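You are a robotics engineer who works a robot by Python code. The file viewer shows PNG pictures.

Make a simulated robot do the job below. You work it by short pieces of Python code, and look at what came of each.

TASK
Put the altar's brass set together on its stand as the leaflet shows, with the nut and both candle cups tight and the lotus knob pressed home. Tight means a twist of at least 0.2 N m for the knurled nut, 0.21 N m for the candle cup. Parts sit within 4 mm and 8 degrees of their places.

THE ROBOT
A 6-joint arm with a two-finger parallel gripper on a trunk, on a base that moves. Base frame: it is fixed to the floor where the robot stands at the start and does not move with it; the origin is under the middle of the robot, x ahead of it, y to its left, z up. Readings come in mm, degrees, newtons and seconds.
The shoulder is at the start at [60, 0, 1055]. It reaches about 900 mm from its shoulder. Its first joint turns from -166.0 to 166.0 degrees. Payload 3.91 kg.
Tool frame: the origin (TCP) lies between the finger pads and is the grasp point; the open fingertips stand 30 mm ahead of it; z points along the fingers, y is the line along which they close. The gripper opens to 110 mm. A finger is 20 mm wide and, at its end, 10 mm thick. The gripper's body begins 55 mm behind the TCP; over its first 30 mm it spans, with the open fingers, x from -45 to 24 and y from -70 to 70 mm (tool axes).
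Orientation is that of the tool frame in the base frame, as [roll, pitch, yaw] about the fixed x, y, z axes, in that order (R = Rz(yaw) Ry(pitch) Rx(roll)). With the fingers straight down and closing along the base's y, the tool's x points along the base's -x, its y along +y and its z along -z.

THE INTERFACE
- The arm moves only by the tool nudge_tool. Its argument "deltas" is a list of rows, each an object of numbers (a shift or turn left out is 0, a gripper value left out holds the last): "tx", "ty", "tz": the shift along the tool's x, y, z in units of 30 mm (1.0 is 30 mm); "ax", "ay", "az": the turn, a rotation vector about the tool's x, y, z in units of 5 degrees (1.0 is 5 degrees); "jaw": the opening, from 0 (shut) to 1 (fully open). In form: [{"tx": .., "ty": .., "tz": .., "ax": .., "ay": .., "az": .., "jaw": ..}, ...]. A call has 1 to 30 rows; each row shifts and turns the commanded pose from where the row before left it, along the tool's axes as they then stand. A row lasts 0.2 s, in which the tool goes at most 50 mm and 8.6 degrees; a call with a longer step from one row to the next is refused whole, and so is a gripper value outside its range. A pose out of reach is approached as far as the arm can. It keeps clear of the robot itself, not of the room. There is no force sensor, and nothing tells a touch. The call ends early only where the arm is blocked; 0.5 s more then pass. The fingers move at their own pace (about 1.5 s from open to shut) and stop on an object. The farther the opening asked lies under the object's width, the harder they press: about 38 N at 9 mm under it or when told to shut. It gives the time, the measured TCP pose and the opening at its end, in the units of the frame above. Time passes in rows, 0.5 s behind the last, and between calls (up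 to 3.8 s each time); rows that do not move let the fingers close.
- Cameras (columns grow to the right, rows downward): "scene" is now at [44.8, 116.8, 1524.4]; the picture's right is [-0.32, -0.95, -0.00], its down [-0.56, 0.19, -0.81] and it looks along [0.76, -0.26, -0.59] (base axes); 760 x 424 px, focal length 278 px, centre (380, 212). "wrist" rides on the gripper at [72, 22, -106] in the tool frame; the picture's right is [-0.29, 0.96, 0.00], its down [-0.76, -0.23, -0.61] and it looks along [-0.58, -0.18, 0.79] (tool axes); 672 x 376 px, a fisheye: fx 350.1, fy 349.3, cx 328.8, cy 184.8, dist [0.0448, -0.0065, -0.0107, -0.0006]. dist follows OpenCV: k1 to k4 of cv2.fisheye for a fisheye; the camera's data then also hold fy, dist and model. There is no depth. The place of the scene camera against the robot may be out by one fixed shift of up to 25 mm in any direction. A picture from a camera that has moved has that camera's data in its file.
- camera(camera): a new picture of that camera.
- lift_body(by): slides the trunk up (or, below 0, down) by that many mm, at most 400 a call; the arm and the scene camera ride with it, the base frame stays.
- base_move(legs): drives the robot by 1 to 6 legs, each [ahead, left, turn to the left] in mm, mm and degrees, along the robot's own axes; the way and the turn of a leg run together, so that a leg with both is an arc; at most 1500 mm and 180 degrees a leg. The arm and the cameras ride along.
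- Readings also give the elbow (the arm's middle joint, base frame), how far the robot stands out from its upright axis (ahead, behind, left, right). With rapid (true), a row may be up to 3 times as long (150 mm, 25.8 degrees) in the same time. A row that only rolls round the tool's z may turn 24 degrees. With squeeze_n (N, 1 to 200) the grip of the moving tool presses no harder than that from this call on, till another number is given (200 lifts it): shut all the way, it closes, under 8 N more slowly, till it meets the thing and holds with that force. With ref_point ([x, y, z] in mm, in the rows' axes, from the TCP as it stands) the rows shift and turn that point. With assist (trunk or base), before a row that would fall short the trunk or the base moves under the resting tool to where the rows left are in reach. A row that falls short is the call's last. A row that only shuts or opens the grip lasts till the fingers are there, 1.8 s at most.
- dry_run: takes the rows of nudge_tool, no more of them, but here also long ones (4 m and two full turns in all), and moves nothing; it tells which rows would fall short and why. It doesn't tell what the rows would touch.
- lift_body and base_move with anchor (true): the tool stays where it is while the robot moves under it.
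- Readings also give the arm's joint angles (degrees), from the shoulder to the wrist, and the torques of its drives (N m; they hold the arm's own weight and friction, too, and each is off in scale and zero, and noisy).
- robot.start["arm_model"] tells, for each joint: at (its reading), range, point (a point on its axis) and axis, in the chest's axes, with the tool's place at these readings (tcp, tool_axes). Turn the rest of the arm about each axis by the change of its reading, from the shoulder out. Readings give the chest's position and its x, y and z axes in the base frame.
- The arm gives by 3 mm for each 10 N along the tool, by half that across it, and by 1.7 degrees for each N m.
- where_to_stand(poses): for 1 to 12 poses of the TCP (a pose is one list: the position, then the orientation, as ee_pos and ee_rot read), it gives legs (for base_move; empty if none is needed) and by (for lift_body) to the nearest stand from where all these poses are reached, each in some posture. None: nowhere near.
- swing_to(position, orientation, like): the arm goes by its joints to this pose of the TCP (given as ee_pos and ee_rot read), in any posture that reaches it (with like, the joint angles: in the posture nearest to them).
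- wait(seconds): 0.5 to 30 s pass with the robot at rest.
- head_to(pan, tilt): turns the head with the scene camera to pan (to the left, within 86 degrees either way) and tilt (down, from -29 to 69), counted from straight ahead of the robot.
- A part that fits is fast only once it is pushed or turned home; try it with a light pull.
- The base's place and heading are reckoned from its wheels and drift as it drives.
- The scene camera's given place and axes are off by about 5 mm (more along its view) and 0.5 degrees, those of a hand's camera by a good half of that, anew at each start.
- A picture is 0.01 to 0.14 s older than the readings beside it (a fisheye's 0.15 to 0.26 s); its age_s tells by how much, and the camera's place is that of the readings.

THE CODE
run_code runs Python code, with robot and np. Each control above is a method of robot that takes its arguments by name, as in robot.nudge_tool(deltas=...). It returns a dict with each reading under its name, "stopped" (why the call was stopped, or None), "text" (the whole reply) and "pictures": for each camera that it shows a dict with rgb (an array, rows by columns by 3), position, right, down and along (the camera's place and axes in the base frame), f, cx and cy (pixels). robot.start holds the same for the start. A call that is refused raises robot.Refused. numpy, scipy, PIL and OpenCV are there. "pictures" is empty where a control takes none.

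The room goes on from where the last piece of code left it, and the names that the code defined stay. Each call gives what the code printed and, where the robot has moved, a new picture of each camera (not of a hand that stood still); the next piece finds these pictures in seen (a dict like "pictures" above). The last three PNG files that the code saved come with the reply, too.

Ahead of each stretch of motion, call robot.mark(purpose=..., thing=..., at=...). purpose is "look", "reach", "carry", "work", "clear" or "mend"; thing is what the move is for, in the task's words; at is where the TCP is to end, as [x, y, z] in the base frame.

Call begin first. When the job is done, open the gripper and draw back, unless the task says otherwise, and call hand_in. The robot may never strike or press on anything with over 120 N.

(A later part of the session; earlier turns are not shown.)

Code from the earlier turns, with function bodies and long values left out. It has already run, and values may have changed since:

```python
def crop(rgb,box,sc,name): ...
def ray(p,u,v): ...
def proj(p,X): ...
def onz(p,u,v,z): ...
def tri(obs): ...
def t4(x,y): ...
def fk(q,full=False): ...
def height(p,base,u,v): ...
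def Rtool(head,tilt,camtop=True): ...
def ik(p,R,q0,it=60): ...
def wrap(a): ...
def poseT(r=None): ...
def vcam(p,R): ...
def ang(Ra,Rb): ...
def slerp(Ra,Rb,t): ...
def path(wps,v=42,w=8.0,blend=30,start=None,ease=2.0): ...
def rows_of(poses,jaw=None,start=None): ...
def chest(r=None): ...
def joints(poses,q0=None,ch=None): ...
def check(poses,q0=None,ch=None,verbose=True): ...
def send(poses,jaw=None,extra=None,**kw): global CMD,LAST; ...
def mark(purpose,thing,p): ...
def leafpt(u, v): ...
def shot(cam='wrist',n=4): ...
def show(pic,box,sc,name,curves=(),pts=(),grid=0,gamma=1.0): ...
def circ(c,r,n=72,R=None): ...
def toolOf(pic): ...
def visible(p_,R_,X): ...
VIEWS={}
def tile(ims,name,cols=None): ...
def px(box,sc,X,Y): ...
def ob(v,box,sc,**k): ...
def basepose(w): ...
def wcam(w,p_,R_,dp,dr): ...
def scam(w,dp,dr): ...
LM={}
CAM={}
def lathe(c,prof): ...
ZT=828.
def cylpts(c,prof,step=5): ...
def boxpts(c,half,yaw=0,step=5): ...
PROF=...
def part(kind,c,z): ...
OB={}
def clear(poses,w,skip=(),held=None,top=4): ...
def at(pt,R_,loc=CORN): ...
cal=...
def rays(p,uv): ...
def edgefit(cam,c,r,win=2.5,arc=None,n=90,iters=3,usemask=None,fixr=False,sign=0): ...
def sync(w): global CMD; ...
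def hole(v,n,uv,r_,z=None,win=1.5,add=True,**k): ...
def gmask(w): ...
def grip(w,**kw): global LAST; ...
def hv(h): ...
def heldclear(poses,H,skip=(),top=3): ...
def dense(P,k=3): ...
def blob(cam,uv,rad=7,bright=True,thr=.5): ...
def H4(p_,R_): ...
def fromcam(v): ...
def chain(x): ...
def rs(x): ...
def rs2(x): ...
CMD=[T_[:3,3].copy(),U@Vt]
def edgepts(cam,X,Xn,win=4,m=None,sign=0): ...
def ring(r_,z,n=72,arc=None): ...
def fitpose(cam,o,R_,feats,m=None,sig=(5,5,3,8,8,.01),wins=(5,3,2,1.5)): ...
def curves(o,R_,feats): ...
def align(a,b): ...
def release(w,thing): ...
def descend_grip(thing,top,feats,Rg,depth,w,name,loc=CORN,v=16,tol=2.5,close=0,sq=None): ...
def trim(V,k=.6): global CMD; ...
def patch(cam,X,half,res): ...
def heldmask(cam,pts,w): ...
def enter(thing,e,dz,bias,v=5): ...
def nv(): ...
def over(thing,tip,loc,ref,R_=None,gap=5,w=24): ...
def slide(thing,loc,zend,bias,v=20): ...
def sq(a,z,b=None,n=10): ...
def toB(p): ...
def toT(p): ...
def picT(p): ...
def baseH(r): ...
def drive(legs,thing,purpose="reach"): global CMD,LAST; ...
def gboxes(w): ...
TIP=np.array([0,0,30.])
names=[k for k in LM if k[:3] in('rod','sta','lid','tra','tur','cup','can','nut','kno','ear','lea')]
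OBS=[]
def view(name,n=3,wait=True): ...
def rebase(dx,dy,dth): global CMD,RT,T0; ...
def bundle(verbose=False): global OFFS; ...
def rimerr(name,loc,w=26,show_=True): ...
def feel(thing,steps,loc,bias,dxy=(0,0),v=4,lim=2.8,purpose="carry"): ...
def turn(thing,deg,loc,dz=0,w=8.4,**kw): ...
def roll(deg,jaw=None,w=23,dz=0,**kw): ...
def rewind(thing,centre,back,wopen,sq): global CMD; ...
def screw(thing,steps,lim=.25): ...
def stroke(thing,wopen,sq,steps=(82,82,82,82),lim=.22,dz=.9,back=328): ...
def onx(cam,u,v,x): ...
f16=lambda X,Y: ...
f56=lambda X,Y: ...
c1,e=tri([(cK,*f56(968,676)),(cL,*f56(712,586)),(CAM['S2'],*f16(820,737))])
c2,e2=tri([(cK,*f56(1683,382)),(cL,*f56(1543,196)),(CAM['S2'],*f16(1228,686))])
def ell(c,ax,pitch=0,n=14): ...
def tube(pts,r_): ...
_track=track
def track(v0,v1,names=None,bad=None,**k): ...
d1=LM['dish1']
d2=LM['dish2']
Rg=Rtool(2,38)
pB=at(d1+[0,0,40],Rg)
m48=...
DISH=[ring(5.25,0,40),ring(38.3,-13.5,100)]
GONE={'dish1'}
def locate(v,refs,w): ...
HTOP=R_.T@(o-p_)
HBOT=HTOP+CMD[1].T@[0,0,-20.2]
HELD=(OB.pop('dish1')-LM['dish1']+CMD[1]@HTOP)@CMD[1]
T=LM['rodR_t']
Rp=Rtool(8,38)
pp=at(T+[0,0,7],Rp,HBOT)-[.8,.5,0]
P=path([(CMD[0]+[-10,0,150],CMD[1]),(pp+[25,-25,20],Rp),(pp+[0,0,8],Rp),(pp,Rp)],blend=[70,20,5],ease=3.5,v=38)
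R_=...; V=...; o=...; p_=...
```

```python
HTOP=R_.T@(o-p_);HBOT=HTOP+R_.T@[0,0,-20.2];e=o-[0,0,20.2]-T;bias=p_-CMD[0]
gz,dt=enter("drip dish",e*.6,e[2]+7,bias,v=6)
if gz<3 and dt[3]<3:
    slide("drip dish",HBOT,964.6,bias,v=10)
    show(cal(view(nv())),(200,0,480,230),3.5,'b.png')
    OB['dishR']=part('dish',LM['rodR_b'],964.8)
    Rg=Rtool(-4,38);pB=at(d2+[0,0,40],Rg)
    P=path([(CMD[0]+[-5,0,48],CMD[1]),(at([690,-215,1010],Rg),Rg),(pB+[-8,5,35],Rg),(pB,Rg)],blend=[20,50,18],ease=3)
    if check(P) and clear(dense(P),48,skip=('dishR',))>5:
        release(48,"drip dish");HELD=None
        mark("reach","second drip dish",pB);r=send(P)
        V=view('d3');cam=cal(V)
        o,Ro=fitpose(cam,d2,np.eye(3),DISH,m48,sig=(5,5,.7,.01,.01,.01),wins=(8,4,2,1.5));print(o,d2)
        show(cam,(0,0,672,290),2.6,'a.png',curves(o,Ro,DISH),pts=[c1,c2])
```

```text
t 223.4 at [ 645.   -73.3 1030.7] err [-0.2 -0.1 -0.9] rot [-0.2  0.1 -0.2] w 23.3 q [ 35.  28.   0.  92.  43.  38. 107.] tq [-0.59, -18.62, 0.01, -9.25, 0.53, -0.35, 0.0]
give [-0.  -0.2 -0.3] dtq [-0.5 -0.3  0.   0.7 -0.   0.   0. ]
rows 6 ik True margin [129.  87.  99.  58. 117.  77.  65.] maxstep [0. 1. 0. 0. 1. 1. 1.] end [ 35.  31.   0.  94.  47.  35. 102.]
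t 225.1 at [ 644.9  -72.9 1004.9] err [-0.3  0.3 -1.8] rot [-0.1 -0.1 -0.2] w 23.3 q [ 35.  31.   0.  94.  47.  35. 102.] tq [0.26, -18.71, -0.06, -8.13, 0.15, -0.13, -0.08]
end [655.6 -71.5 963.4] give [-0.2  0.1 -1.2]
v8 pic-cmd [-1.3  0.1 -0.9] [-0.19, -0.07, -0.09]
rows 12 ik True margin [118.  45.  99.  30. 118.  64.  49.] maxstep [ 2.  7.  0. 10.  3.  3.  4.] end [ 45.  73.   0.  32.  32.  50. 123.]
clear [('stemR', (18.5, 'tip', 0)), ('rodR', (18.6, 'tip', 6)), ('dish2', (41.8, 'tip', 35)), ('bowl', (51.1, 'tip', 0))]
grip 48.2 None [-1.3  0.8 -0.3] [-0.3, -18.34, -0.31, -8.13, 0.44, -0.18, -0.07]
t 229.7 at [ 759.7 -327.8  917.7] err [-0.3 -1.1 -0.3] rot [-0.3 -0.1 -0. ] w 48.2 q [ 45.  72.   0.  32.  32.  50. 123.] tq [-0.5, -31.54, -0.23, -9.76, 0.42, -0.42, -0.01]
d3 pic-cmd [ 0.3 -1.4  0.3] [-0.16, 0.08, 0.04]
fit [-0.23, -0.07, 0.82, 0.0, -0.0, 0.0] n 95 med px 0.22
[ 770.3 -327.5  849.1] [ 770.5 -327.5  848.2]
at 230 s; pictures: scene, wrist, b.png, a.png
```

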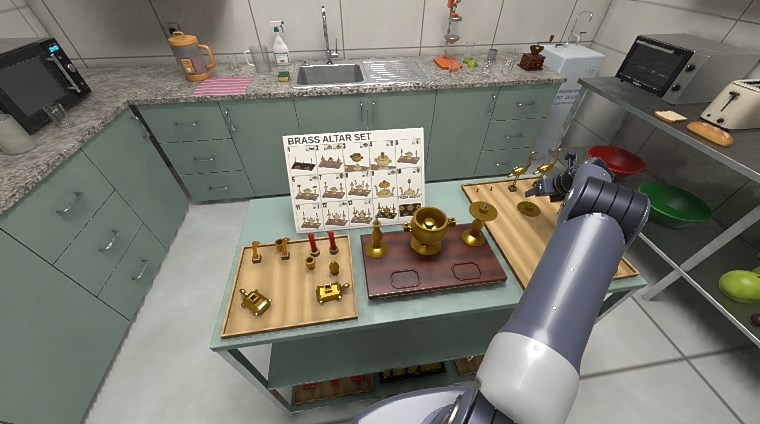

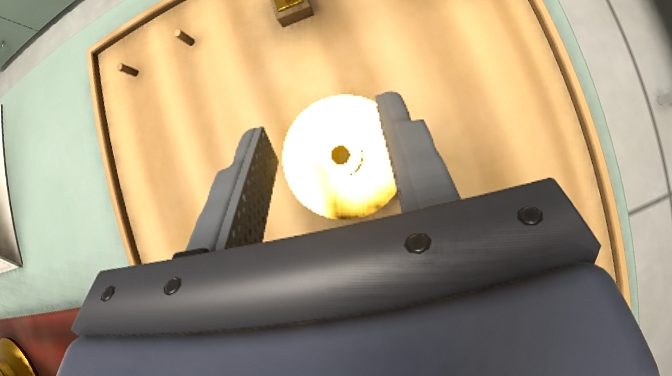

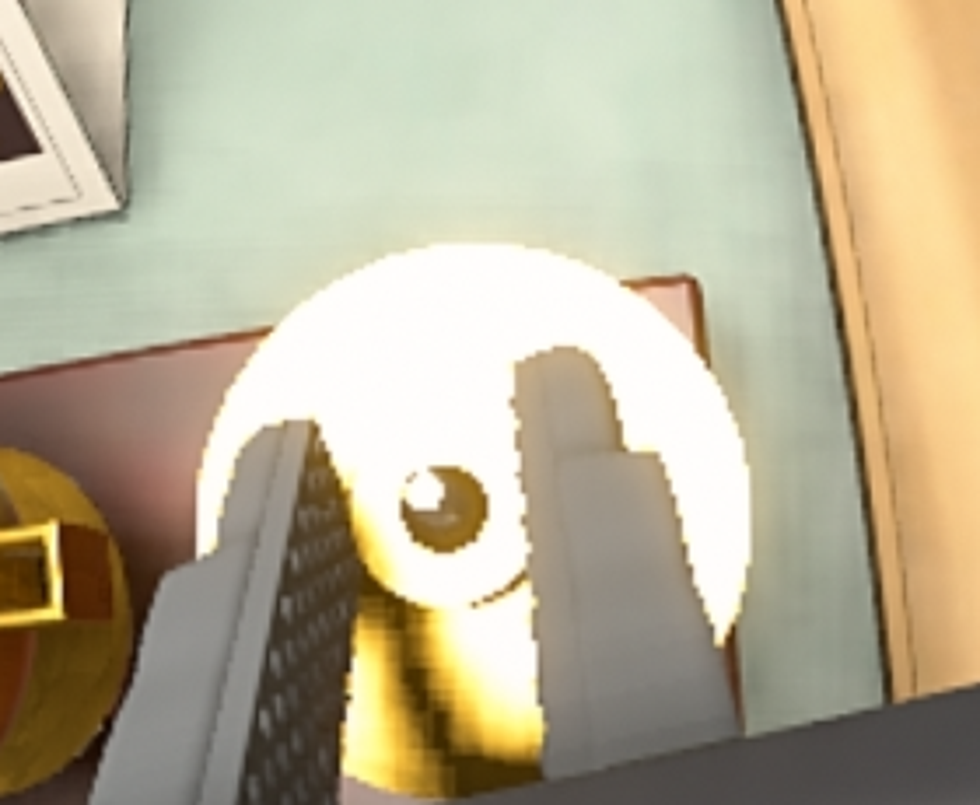

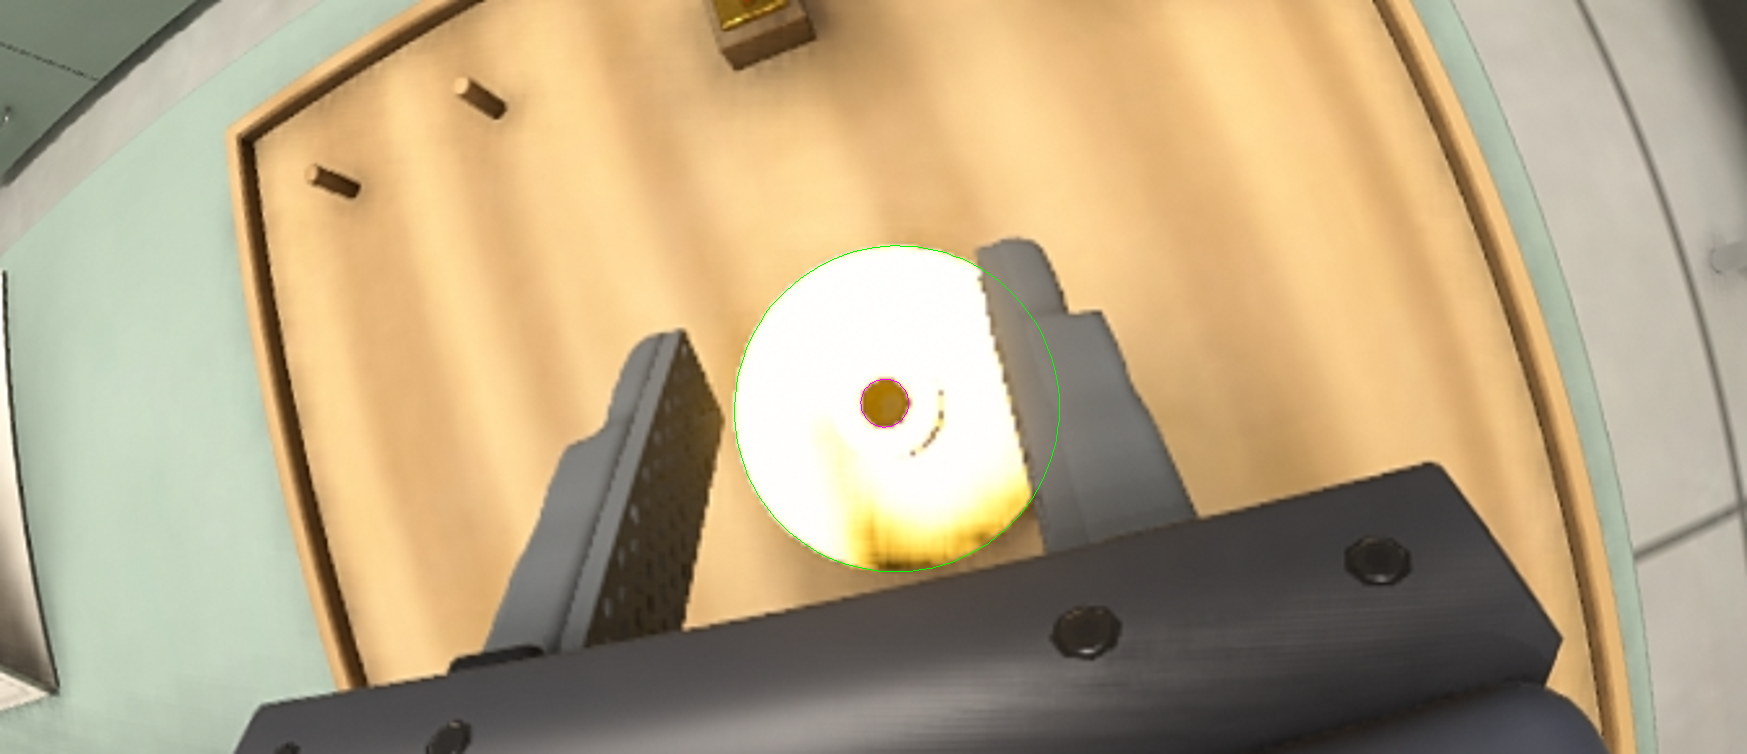

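```python
trim(VIEWS['d3'],.5)
HTOP=descend_grip("second drip dish",o*[1,1,0]+[0,0,848.4],DISH,Rg,9.3,48,'d4',tol=3.2);print(HTOP)
if HTOP is not None:
    GONE.add('dish2')
    HTOP[1]=0;HBOT=HTOP+CMD[1].T@[0,0,-20.2];HELD=(OB.pop('dish2')-LM['dish2']+CMD[1]@HTOP)@CMD[1]
    T=LM['rodL_t'];Rp=Rtool(30,38);pp=at(T+[0,0,7],Rp,HBOT)-[.3,0,0]
    P=path([(CMD[0]+[-25,25,175],CMD[1]),(at([690,-40,1030],Rp,HBOT),Rtool(14,38)),(pp+[3,-40,18],Rp),(pp+[0,0,8],Rp),(pp,Rp)],blend=[80,80,25,5],ease=3.5,v=42)
    if check(P) and heldclear(dense(P),HELD,skip=('rodL',))>12 and clear(P,24)>5 and heldclear(dense(P),HELD)>6:
        mark("carry","second drip dish",pp);r=send(P)
        V=view('d5');p_,R_=locate('d5',['v4','s2'],24);cam=CAM['d5']
        o,Ro=fitpose(cam,p_+R_@HTOP,np.eye(3),DISH,gmask(24),sig=(5,5,.7,3,3,.01));print(o,Ro[:,2].round(3).tolist(),R_.T@(o-p_),'err',o-[0,0,20.2]-T,'bias',p_-CMD[0])
        show(cam,(0,0,672,290),2.6,'a.png',curves(o,Ro,DISH)+[circ(T,2.1)],pts=[LM[k] for k in names])
```

```text
rows 6 ik True margin [119.  41.  99.  30. 129.  65.  50.] maxstep [0. 1. 0. 0. 1. 1. 1.] end [ 45.  77.   0.  32.  35.  46. 119.]
t 231.9 at [ 759.1 -326.8  869.4] err [-0.6 -0.1  0.5] rot [-0.2 -0.1 -0. ] w 48.2 q [ 45.  76.   0.  33.  34.  46. 119.] tq [-0.76, -32.4, -0.06, -9.34, 0.51, -0.49, -0.06]
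d4 pic-cmd [-0.6  1.6  0.4] [-0.21, -0.04, -0.02]
fit [-0.43, -0.01, 0.59, 0.0, -0.0, -0.0] n 79 med px 0.18
part minus grip point [ 0.1 -0.9  9.5]
grip 23.4 None [-0.7  0.1  0.6] [-0.77, -32.01, -0.01, -9.16, 0.55, -0.31, -0.1]
[-4.   0.9 22.6]
rows 20 ik True margin [119.  42.  99.  31. 125.  62.  48.] maxstep [5. 6. 0. 8. 2. 3. 3.] end [ -0.  19.   0. 103.  38.  30. 121.]
held [('rodR', (32.6, 31)), ('stemL', (38.5, 59)), ('dishR', (43.0, 31))]
clear [('tray', (16.9, 'tip', 0)), ('rodL', (18.7, 'tip', 19)), ('stemL', (49.2, 'tip', 19)), ('rodR', (55.1, 'tip', 10))]
held [('rodL', (9.2, 59)), ('rodR', (32.6, 31)), ('stemL', (38.5, 59))]
t 238.0 at [ 647.8  216.1 1042.8] err [ 0.1  1.1 -1.2] rot [-0.1  0.2 -0.2] w 23.2 q [ -1.  19.   0. 102.  38.  30. 122.] tq [-0.04, -14.85, -0.11, -9.44, 0.45, -0.47, -0.05]
d5 pic-cmd [0.  0.2 0.1] [-0.15, 0.07, -0.23]
tracked [('leafBR', [0.25, -0.5], 0.97), ('tur1', [0.75, -1.0], 0.96), ('cupA', [0.25, -0.75], 0.98), ('cupB', [0.25, -1.0], 0.98)]
tracked [('tur2', [0.75, -0.5], 0.94)]
rim (array([657.2,  73.3, 962.8]), 39.97, 0.08, 44)
frame [-0.07, -2.07, 0.04] bad []
fit [-0.07, -0.05, -0.29, 0.15, 0.06, -0.0] n 93 med px 0.24
[ 656.6  221.3 1023. ] [0.001, -0.003, 1.0] [-4.3  0.  22.8] err [-0.7  1.   6.3] bias [-0.2  1.  -0.4]
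at 239 s; pictures: scene, wrist, g.png, a.png
```

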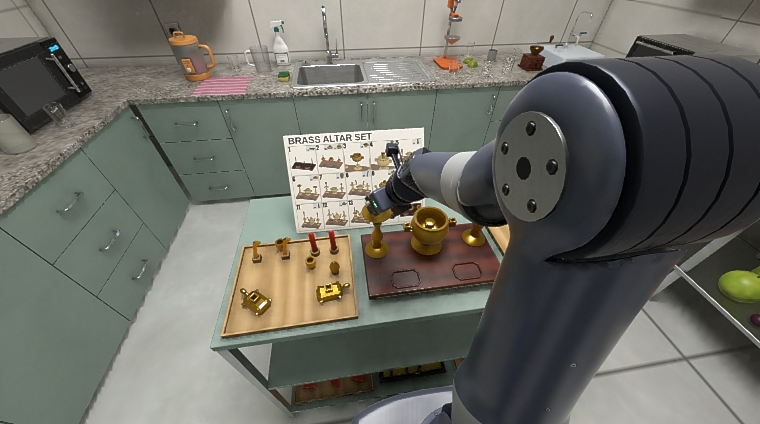

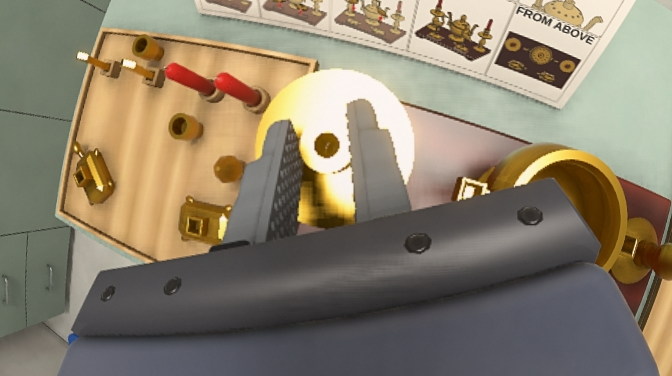

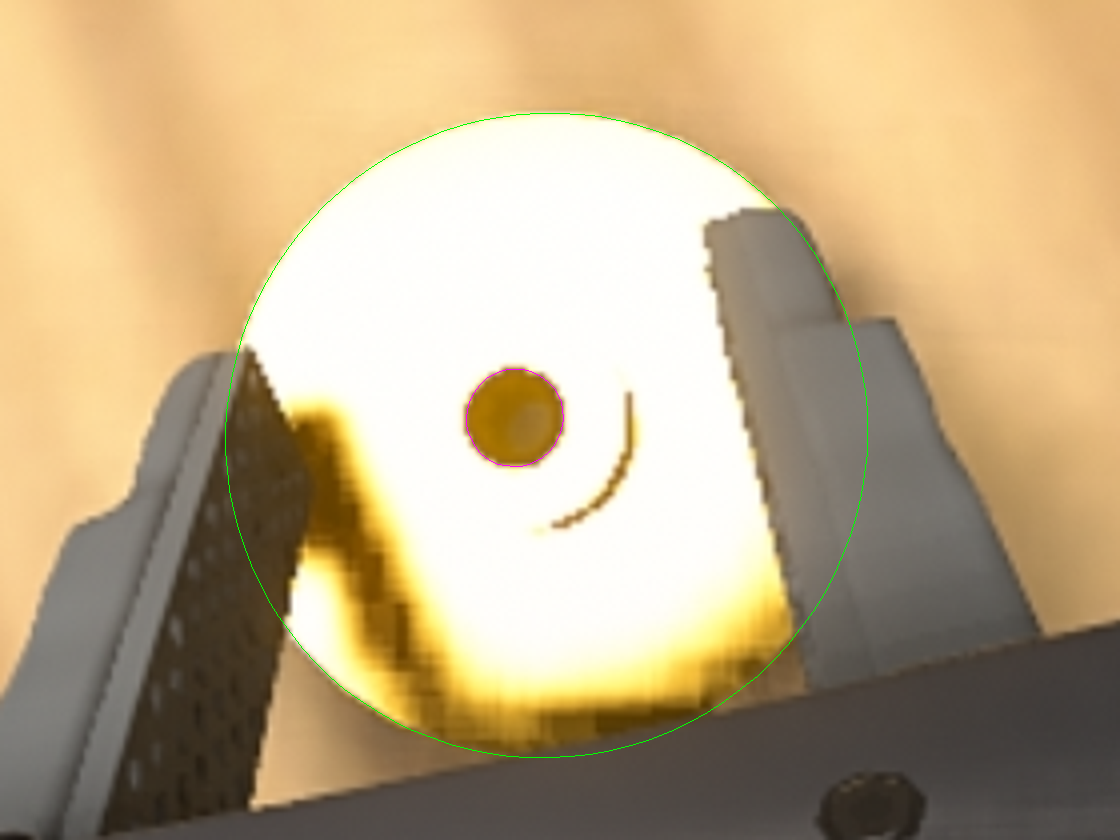

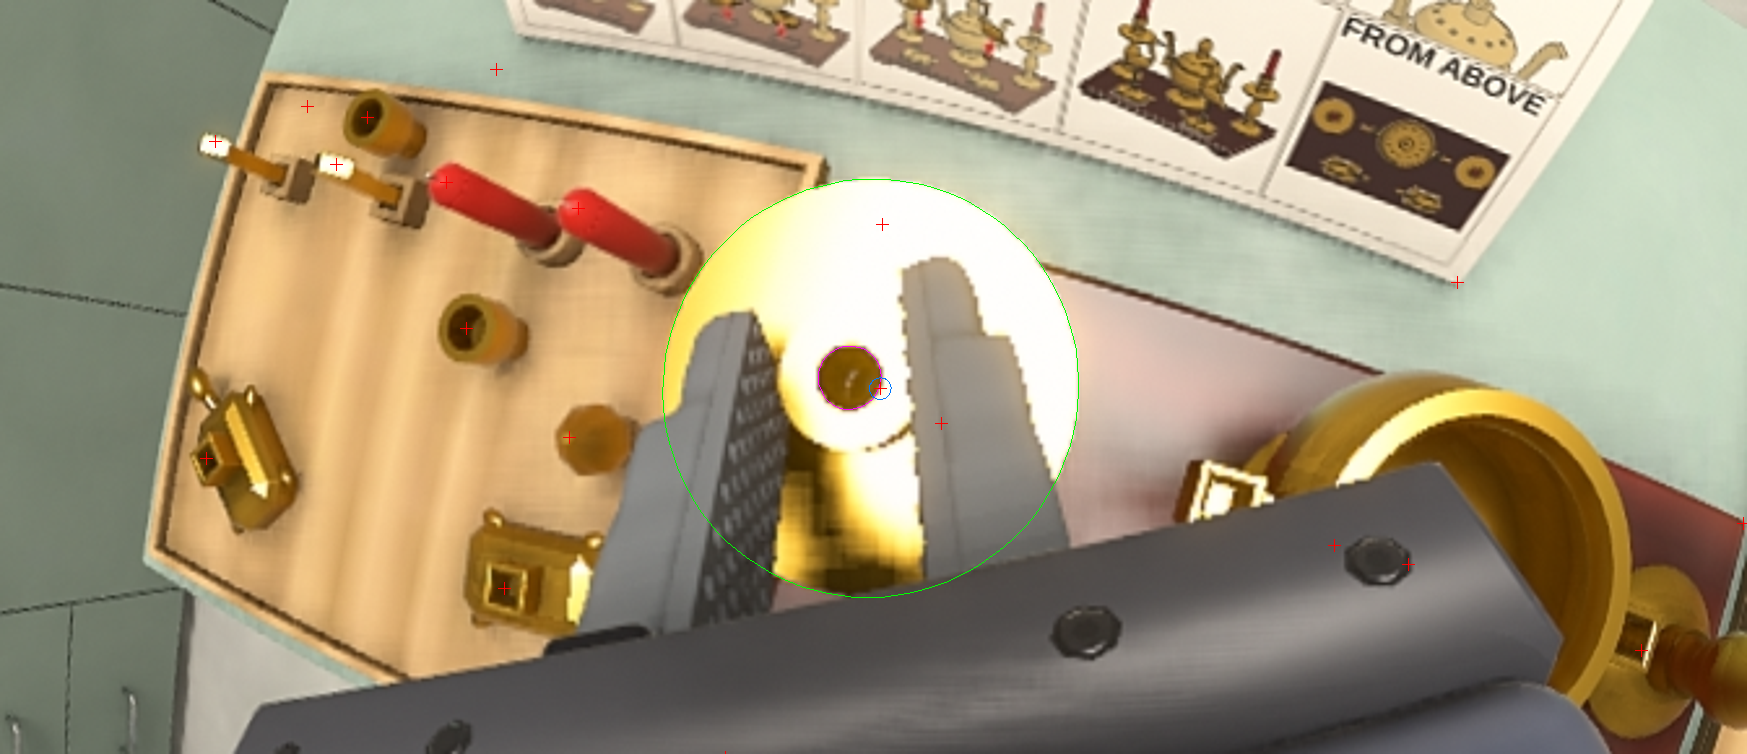

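```python
HTOP=R_.T@(o-p_);HBOT=HTOP+R_.T@[0,0,-20.2];e=o-[0,0,20.2]-T;bias=p_-CMD[0]
gz,dt=enter("second drip dish",e*.6,e[2]+7,bias,v=6)
assert gz<3 and dt[3]<3
slide("second drip dish",HBOT,964.4,bias,v=10)
V=view('d6');show(cal(V),(200,0,480,230),3.5,'b.png')
OB['dishL']=part('dish',LM['rodL_b'],964.8)
PROF['cup']=[(10,0),(10,12),(14.2,15),(14.2,35.3),(0,35.3)]
for n in ('cupA','cupB'): OB[n]=part('cup',LM[n],ZT)
cA=LM['cupA']
for h in (-30,-13,0): clear([(at(cA-[0,0,17],Rtool(h,0),TIP),Rtool(h,0))],48,skip=('cupA',))
Rg=Rtool(347,0);pB=at(cA+[0,0,35],Rg,TIP)
W=[(CMD[0]+[-3,0,55],Rtool(40,32)),(np.array([640,300,1075.]),Rtool(130,8)),(np.array([640,375,1040.]),Rtool(240,0)),(pB+[0,0,65],Rtool(335,0)),(pB,Rg)]
P=path(W,blend=[15,30,30,25],w=17,v=36,ease=2.5)
check(P);clear(dense(P),48,skip=('dishL',));print(robot.dry_run(deltas=rows_of(P))['text'])
```

```text
t 239.6 at [ 646.5  214.4 1030.2] err [-1.5  0.  -0.6] rot [-0.1 -0.1 -0.2] w 23.2 q [ -0.  21.   0. 104.  41.  28. 118.] tq [-0.29, -14.99, -0.23, -8.78, 0.19, -0.34, 0.04]
give [-1.3 -1.  -0.2] dtq [-0.2  0.7 -0.1  0.7 -0.2  0.1  0.1]
rows 6 ik True margin [164.  94.  99.  47. 116.  87.  55.] maxstep [0. 1. 0. 0. 2. 1. 2.] end [ -0.  24.   0. 105.  48.  25. 110.]
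t 241.1 at [ 648.8  214.9 1005.4] err [ 0.8  0.5 -0.2] rot [-0.1  0.  -0.2] w 23.2 q [ -0.  24.   0. 105.  47.  24. 111.] tq [-0.43, -14.51, -0.16, -5.86, 0.21, -0.21, -0.01]
end [658.1 220.2 964.6] give [ 1.  -0.5  0.2]
d6 pic-cmd [-1.5  0.3 -0.2] [-0.06, -0.04, -0.26]
clear [('tray', (18.2, 'tip', 0)), ('can1', (21.2, 'body', 0)), ('knob', (21.4, 'tip', 0)), ('ear2', (24.1, 'fing', 0))]
clear [('tray', (18.2, 'tip', 0)), ('knob', (21.3, 'tip', 0)), ('can1', (22.8, 'body', 0)), ('ear2', (24.6, 'body', 0))]
clear [('tray', (18.2, 'tip', 0)), ('knob', (21.0, 'tip', 0)), ('can1', (21.7, 'body', 0)), ('can2', (21.8, 'body', 0))]
rows 23 ik True margin [135.  70.  99.  48. 120.  34.  34.] maxstep [ 3.  3.  0.  7.  8. 12. 16.] end [ -29.   48.    0.   70.    0.   61. -138.]
clear [('stemL', (17.5, 'tip', 0)), ('rodL', (18.7, 'tip', 0)), ('ear2', (30.3, 'tip', 65)), ('cupA', (36.2, 'tip', 68))]
every row is in reach
at 242 s; pictures: scene, wrist, b.png
```

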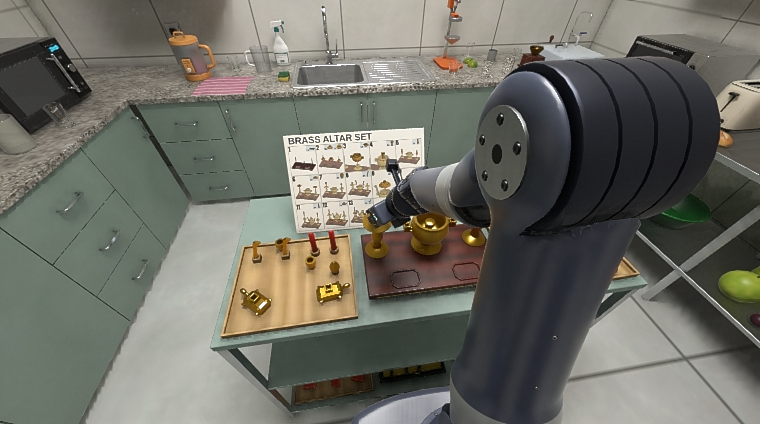

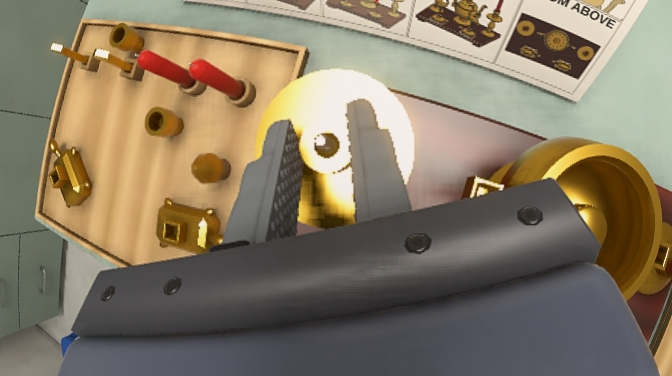

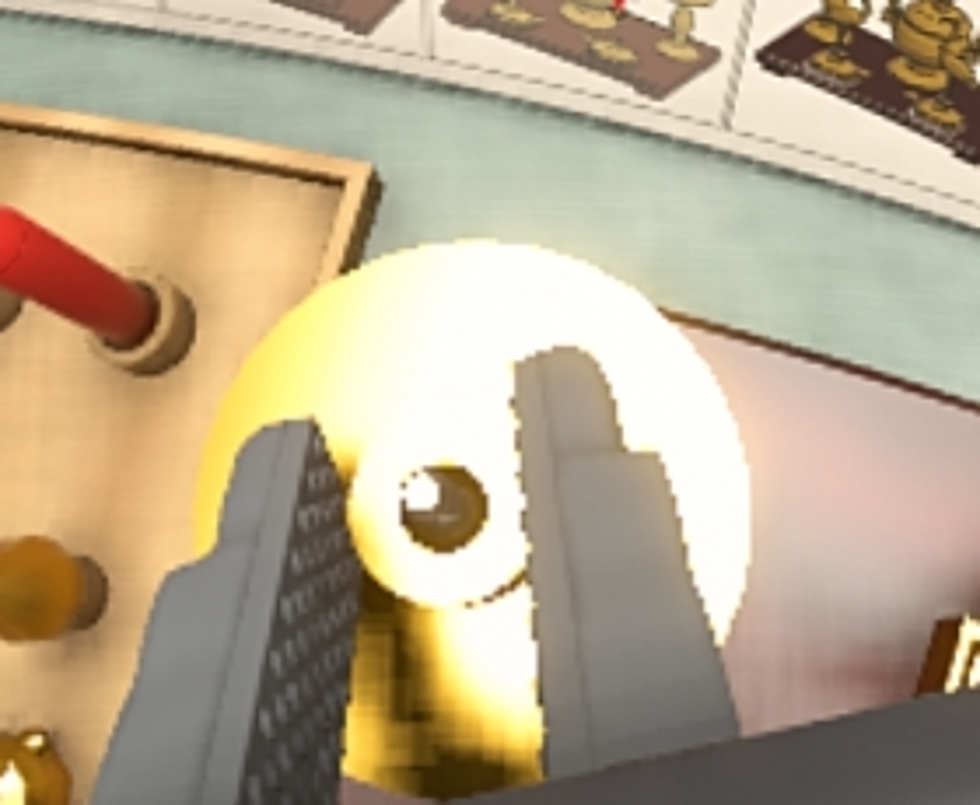

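```python
import inspect
release(48,"second drip dish"); HELD=None
assert check(P)
mark("reach","candle cup",pB); send(P,rapid=True)
V=view('ca0'); cam=cal(V)
print(LM['cupA'],LM['cupB'])
show(cam,(100,0,600,376),3,'a.png',[circ(LM['cupA'],14.2),circ(LM['cupA'],9.15)])
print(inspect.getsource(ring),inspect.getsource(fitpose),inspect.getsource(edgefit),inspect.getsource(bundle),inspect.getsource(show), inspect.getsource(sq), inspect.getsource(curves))
```

```text
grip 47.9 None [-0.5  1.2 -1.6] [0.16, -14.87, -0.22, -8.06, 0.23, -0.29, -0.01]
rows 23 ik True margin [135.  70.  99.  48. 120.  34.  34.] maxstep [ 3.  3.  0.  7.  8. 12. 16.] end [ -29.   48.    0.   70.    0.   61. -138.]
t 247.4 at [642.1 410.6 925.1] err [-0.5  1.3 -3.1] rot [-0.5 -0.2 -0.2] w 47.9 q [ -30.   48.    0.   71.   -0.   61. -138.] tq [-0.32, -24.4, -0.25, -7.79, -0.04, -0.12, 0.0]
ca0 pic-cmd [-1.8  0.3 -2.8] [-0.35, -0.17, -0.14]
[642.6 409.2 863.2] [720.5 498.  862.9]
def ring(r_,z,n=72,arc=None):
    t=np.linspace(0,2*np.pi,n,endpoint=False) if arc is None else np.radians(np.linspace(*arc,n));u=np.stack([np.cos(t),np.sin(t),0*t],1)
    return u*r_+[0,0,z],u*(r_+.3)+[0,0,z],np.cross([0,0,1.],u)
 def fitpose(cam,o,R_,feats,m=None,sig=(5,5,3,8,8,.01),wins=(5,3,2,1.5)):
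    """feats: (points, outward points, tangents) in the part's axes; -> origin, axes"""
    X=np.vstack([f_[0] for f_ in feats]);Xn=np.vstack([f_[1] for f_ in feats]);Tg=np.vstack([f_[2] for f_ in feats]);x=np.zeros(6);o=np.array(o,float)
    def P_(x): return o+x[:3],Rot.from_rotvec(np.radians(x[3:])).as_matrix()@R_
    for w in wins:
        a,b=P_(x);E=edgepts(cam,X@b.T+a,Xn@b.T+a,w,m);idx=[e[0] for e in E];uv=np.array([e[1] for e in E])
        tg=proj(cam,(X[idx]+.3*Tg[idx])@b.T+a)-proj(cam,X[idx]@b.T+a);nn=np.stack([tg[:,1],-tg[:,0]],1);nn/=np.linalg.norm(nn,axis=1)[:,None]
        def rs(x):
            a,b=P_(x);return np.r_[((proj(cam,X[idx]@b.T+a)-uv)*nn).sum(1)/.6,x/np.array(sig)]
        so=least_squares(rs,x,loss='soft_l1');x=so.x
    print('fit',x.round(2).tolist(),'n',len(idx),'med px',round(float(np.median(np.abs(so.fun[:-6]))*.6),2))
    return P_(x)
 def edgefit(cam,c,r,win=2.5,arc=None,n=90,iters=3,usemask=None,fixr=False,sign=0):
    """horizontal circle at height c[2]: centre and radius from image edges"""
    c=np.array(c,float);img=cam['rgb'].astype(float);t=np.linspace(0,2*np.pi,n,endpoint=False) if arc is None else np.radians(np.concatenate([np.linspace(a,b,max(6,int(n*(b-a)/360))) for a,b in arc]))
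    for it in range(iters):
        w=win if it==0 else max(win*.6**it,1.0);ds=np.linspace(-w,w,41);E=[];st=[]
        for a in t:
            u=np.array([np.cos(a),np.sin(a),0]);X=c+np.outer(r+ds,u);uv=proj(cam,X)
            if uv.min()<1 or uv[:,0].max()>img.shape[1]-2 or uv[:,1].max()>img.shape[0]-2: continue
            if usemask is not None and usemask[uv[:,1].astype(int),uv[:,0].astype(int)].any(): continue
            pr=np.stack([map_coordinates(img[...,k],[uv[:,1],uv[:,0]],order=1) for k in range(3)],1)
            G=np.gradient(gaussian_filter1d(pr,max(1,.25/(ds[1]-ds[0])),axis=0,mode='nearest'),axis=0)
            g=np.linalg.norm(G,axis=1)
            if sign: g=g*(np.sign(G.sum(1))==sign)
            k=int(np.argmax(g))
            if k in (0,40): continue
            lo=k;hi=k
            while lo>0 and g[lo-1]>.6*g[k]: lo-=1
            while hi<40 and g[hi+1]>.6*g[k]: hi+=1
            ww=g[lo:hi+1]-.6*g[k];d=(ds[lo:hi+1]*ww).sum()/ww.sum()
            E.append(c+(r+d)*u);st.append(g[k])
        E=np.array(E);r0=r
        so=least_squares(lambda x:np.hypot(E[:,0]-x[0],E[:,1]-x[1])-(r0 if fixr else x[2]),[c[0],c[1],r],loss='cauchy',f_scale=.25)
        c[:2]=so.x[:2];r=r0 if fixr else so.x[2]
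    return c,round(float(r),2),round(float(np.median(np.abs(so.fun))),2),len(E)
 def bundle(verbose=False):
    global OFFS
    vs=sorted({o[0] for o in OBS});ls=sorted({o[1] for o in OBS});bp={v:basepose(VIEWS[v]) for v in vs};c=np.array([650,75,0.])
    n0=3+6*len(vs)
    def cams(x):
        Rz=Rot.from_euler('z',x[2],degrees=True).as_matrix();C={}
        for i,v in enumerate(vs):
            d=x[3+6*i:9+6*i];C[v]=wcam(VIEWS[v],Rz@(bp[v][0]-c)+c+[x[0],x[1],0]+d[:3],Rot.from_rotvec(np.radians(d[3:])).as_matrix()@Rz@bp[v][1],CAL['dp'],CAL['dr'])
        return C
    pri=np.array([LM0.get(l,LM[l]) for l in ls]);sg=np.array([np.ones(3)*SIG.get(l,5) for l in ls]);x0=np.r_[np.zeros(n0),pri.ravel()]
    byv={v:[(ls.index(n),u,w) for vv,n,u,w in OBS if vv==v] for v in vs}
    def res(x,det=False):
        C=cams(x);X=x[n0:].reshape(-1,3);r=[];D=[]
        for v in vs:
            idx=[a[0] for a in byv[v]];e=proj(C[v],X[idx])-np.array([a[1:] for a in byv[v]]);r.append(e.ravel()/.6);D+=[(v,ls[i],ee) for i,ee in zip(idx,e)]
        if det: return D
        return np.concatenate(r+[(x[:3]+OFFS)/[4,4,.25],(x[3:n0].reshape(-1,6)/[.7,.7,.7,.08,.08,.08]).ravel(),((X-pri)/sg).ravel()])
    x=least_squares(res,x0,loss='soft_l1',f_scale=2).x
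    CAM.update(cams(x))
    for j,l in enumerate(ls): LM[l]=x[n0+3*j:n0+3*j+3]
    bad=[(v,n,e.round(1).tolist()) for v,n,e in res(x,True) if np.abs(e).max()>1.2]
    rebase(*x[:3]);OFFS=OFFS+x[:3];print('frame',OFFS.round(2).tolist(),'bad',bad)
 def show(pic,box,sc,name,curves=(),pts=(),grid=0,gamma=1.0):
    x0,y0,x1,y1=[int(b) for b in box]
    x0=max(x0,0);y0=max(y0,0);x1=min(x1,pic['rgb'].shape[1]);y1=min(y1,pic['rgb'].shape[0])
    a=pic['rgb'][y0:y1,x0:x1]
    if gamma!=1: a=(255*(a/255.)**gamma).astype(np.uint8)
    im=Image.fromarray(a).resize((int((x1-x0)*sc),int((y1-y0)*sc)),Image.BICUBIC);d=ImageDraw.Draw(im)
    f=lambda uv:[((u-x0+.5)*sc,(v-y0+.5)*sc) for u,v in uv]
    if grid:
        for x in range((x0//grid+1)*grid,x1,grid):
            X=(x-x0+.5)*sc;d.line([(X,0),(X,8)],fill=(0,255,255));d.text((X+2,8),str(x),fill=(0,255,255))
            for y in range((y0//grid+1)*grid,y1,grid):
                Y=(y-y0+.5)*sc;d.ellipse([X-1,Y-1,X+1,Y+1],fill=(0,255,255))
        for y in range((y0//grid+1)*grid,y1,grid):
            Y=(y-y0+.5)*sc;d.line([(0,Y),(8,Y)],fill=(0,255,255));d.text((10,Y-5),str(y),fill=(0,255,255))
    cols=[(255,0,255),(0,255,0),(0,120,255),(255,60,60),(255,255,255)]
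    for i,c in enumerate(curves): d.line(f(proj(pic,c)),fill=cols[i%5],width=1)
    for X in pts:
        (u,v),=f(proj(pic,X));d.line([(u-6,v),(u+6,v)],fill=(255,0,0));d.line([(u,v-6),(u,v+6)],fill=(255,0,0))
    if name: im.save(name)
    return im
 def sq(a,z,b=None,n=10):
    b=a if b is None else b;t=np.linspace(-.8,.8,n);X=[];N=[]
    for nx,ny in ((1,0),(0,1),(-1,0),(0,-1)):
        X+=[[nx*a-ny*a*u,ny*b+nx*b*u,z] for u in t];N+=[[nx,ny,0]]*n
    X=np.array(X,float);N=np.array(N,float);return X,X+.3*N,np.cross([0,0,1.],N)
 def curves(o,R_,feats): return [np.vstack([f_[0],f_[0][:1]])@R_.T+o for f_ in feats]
at 248 s; pictures: scene, wrist, a.png
```

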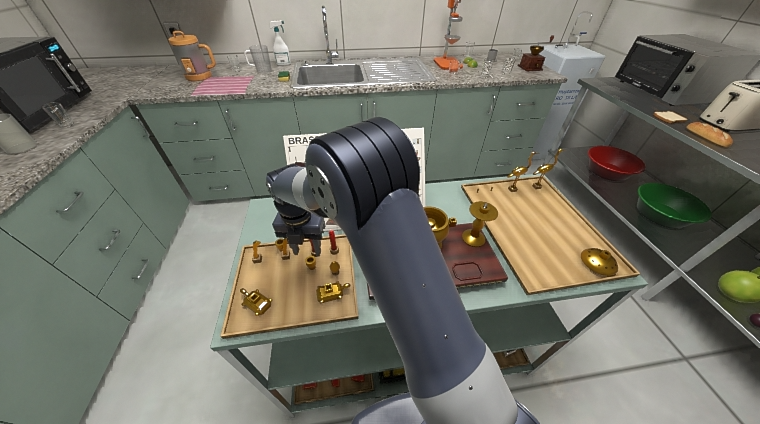

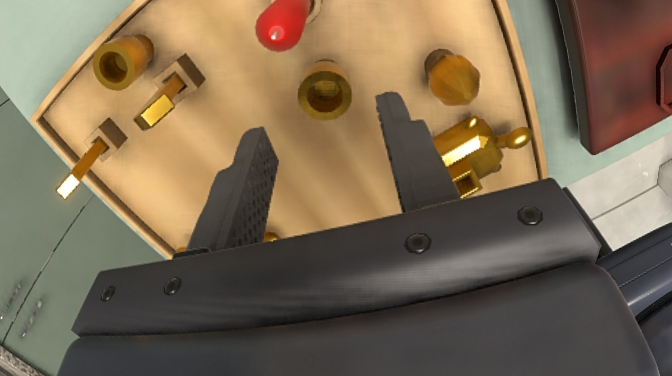

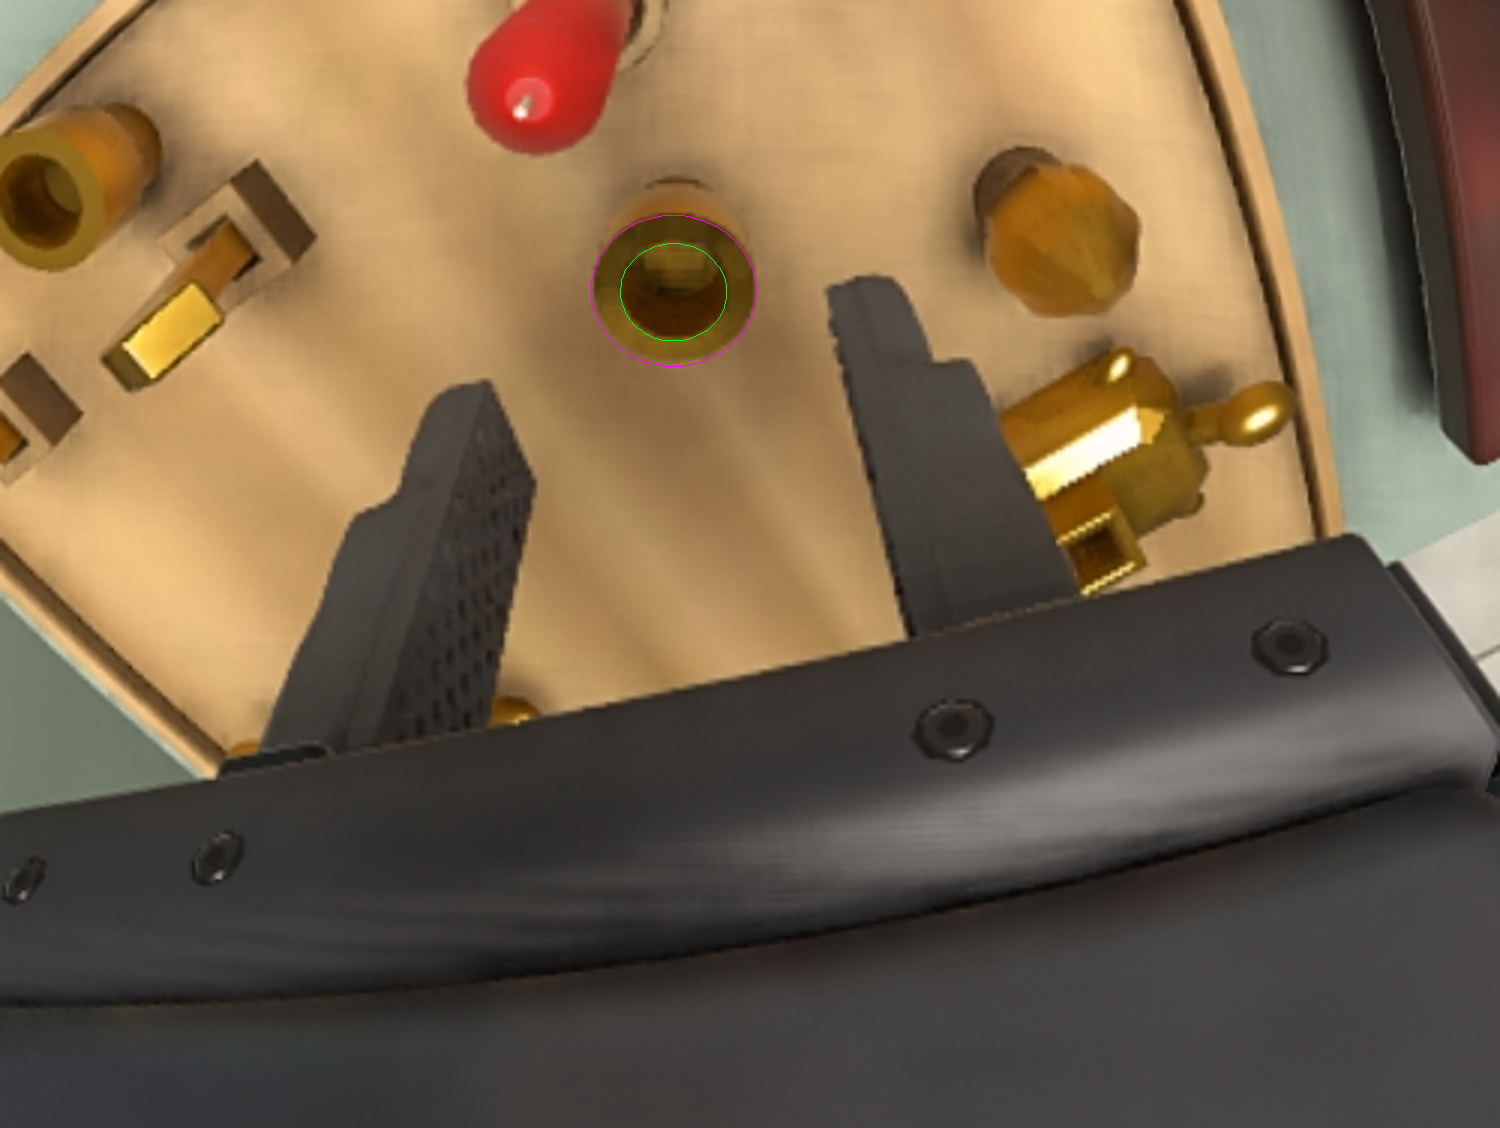

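```python
print(PROF.get('cup'))
CUPF=[ring(14.2,0),ring(9.15,0)]
o,_=fitpose(cam,LM['cupA'],np.eye(3),CUPF,gmask(48),sig=(5,5,.5,.01,.01,.01)); print(o)
cA=o.copy()
OBk={k:v for k,v in OB.items()}; print(list(OB.keys()))
g=at(cA-[0,0,17],Rg,TIP)+[.9,-.2,1.0]
P=path([(g+[0,0,18],Rg),(g,Rg)],v=18,blend=8); print(clear(P,48,['cupA']))
assert check(P)
mark("reach","candle cup",g); send(P)
V=view('ca1'); cam=cal(V); p_,R_=basepose(V)
o,Ro=fitpose(cam,cA,np.eye(3),CUPF,gmask(48),sig=(5,5,1.5,.01,.01,.01),wins=(6,3,2,1.5))
print('cup in tool',R_.T@(o-p_), o)
show(cam,(200,40,480,250),4,'g.png',curves(o,Ro,CUPF))
```

```text
[(10, 0), (10, 12), (14.2, 15), (14.2, 35.3), (0, 35.3)]
fit [-0.21, -0.07, -1.79, -0.0, -0.0, -0.0] n 144 med px 0.21
[642.4 409.2 861.4]
['rodL', 'rodC', 'rodR', 'lid', 'stand', 'crane1', 'crane2', 'leaf', 'footL', 'footR', 'footC', 'bowl', 'cupA', 'cupB', 'can1', 'can2', 'knob', 'ear1', 'ear2', 'tur1', 'tur2', 'hold1', 'hold2', 'nut', 'stemL', 'stemR', 'dishR', 'dishL']
clear [('tray', (17.4, 'tip', 4)), ('knob', (21.2, 'tip', 4)), ('can1', (21.7, 'body', 4)), ('ear2', (23.7, 'body', 4))]
17.4
rows 5 ik True margin [135.  65.  99.  69. 164.  54.  34.] maxstep [0. 2. 0. 0. 0. 2. 1.] end [ -29.   53.    0.   72.    0.   55. -138.]
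t 249.3 at [643.3 410.8 873.8] err [ 0.   1.8 -1.6] rot [-0.4 -0.1 -0.3] w 47.9 q [ -30.   54.    0.   71.   -0.   55. -137.] tq [-0.43, -25.67, 0.12, -7.28, 0.04, -0.13, -0.03]
ca1 pic-cmd [-0.7  1.7 -0.3] [-0.38, -0.23, -0.32]
fit [0.19, 0.09, 1.56, -0.0, -0.0, -0.0] n 144 med px 0.27
cup in tool [-0.1  1.5 11.6] [642.6 409.3 863. ]
at 250 s; pictures: scene, wrist, g.png
```

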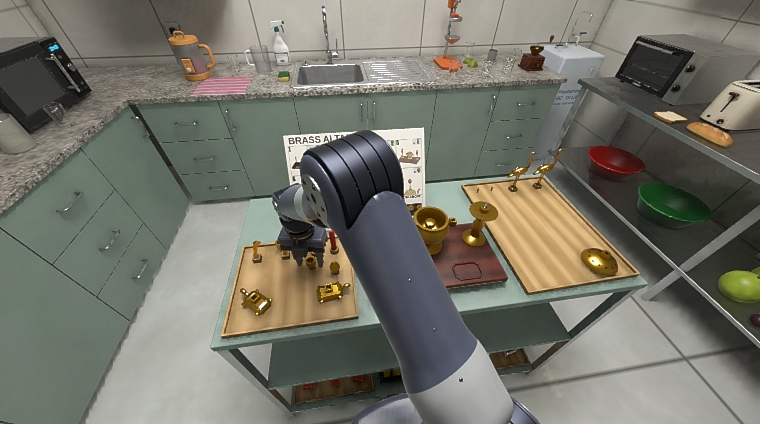

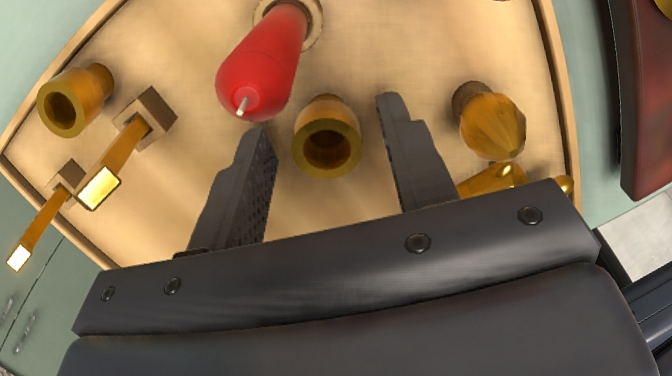

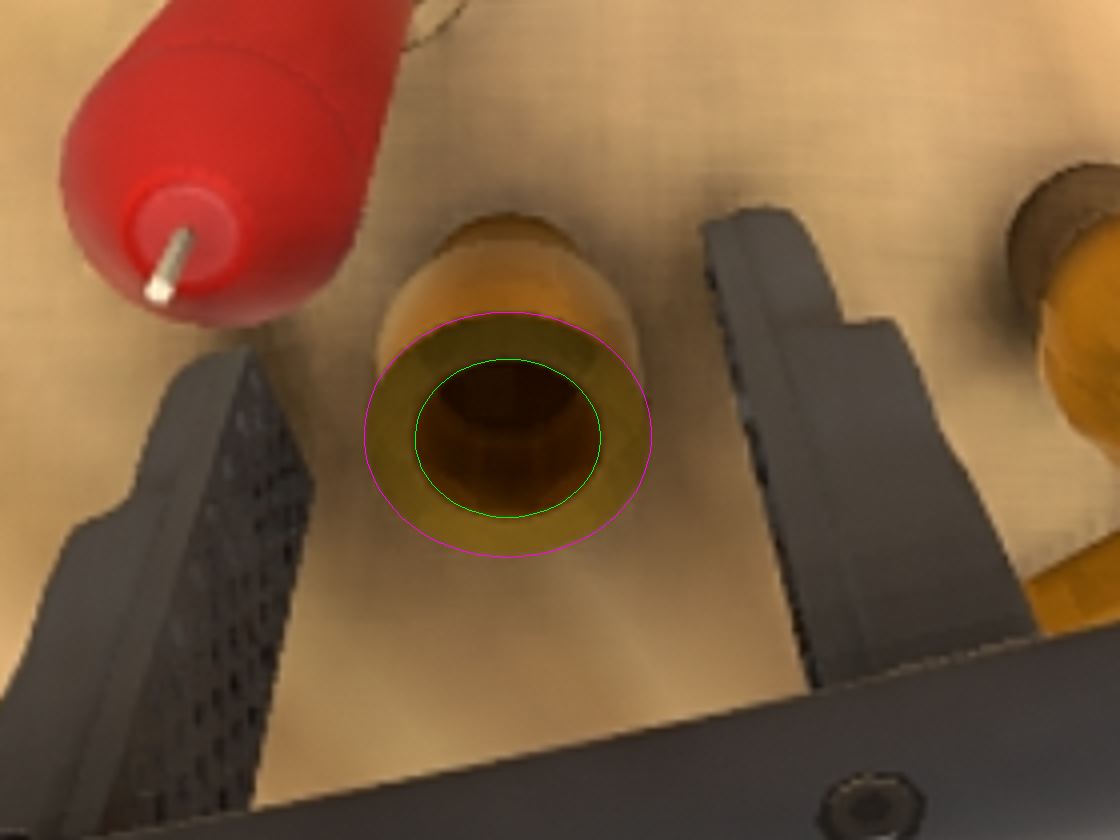

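```python
grip(0,squeeze_n=30)
OB.pop('cupA');GONE.add('cupA')
botT=np.array([0,0,11.6+35.3])
HELD=(part('cup',[0,0],0)*[1,1,-1])+botT if 'part' in globals() else None
print(HELD.shape,HELD.min(0),HELD.max(0))
tipL=LM['rodL'] if 'rodL' in LM else np.array([657.2,220.4,996.5]); print(tipL, [k for k in LM])
R1=Rtool(345,0)
pA=at(np.array([657.2,220.4,996.5])+[0,0,24],R1,botT)
P=path([(CMD[0]+[0,0,110],CMD[1]),(np.r_[pA[0]-5,pA[1]+75,pA[2]+18],R1),(pA+[0,0,14],R1),(pA,R1)],v=40,blend=[60,40,12])
print(check(P),clear(P,28,[]),heldclear(P,HELD,[]))
```

```text
grip 27.2 None [ 0.2  1.5 -1.2] [-0.67, -25.51, 0.01, -6.77, -0.04, -0.12, 0.01]
(192, 3) [-14.  -14.1  11.6] [14.2 14.1 46.9]
[657.2 220.4 996.5] ['bfoot', 'dish1', 'dish2', 'foot1', 'foot2', 'leafBL', 'leafBR', 'lid', 'rodC_b', 'rodC_t', 'rodL_b', 'rodL_t', 'rodR_b', 'rodR_t', 'sockL', 'sockR', 'standBL', 'standBR', 'standFR', 'stem1', 'stem2', 'trayFL', 'trayFR', 'standFL', 'rim', 'can1', 'can2', 'cupA', 'cupB', 'e1b', 'e2b', 'ear1', 'ear2', 'knob', 'nut', 'tur1', 'tur2', 'rimC']
rows 11 ik True margin [135.  66.  99.  67. 164.  36.  15.] maxstep [4. 3. 0. 1. 0. 5. 4.] end [  -8.   31.    0.   72.    0.   76. -157.]
clear [('tray', (26.8, 'tip', 0)), ('can1', (28.8, 'body', 0)), ('knob', (31.2, 'tip', 0)), ('ear2', (33.0, 'body', 0))]
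held [('can1', (23.7, 0)), ('rodL', (23.9, 10)), ('dishL', (35.6, 10))]
True 26.8 23.7
at 251 s; pictures: scene, wrist
```

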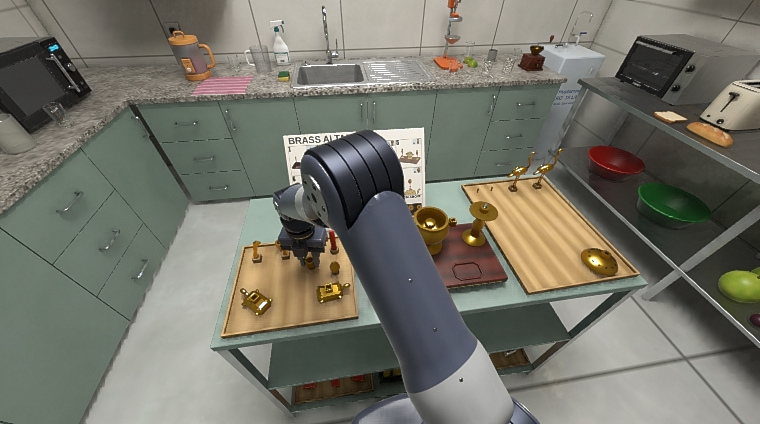

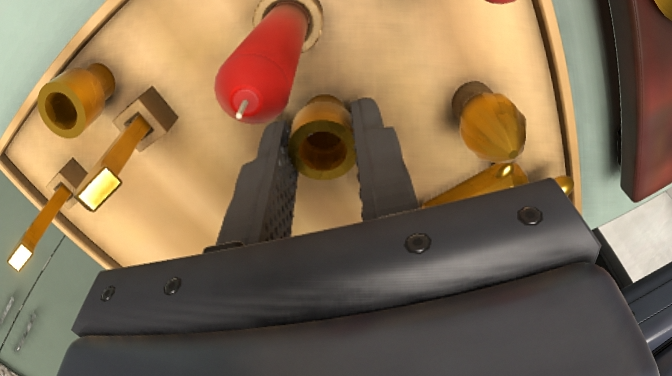

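```python
mark("carry","candle cup",pA); send(P)
V=view('ca2'); cam=cal(V); p_,R_=basepose(V)
o,Ro=fitpose(cam,p_+R_@[0,0,11.6],np.eye(3),CUPF,None,sig=(3,3,1.0,.01,.01,.01),wins=(3,2,1.5))
cT=R_.T@(o-p_);print('cup top in tool',cT)
print(LM['rodL_t'],[ (k,[o_[1] for o_ in OBS if o_[0]==k]) for k in ['v4','s2','d5']])
show(cam,(150,0,520,260),4,'g.png',curves(o,Ro,CUPF)+[circ(LM['rodL_t'],3),circ(LM['rodL_t']-[0,0,11.5],10)])
```

```text
t 253.5 at [ 658.   220.9 1065.7] err [ 0.8  0.5 -1.7] rot [-0.3 -0.1  0.2] w 27.2 q [  -9.   32.    0.   72.   -0.   76. -157.] tq [-0.86, -20.09, 0.0, -9.42, -0.05, -0.23, 0.02]
ca2 pic-cmd [-1.5  1.3 -0.2] [-0.43, -0.13, 0.14]
fit [-0.92, 0.86, -1.2, -0.0, 0.0, -0.0] n 137 med px 0.36
cup top in tool [-1.1 -0.6 12.8]
[657.3 220.3 996.5] [('v4', ['standBL', 'leafBR', 'standBR', 'tur1', 'cupA', 'cupB', 'rimC']), ('s2', ['standBL', 'leafBR', 'standBR', 'tur2', 'tur1', 'cupA', 'cupB', 'rimC']), ('d5', ['leafBR', 'tur1', 'cupA', 'cupB', 'tur2', 'rimC'])]
at 254 s; pictures: scene, wrist, g.png
```

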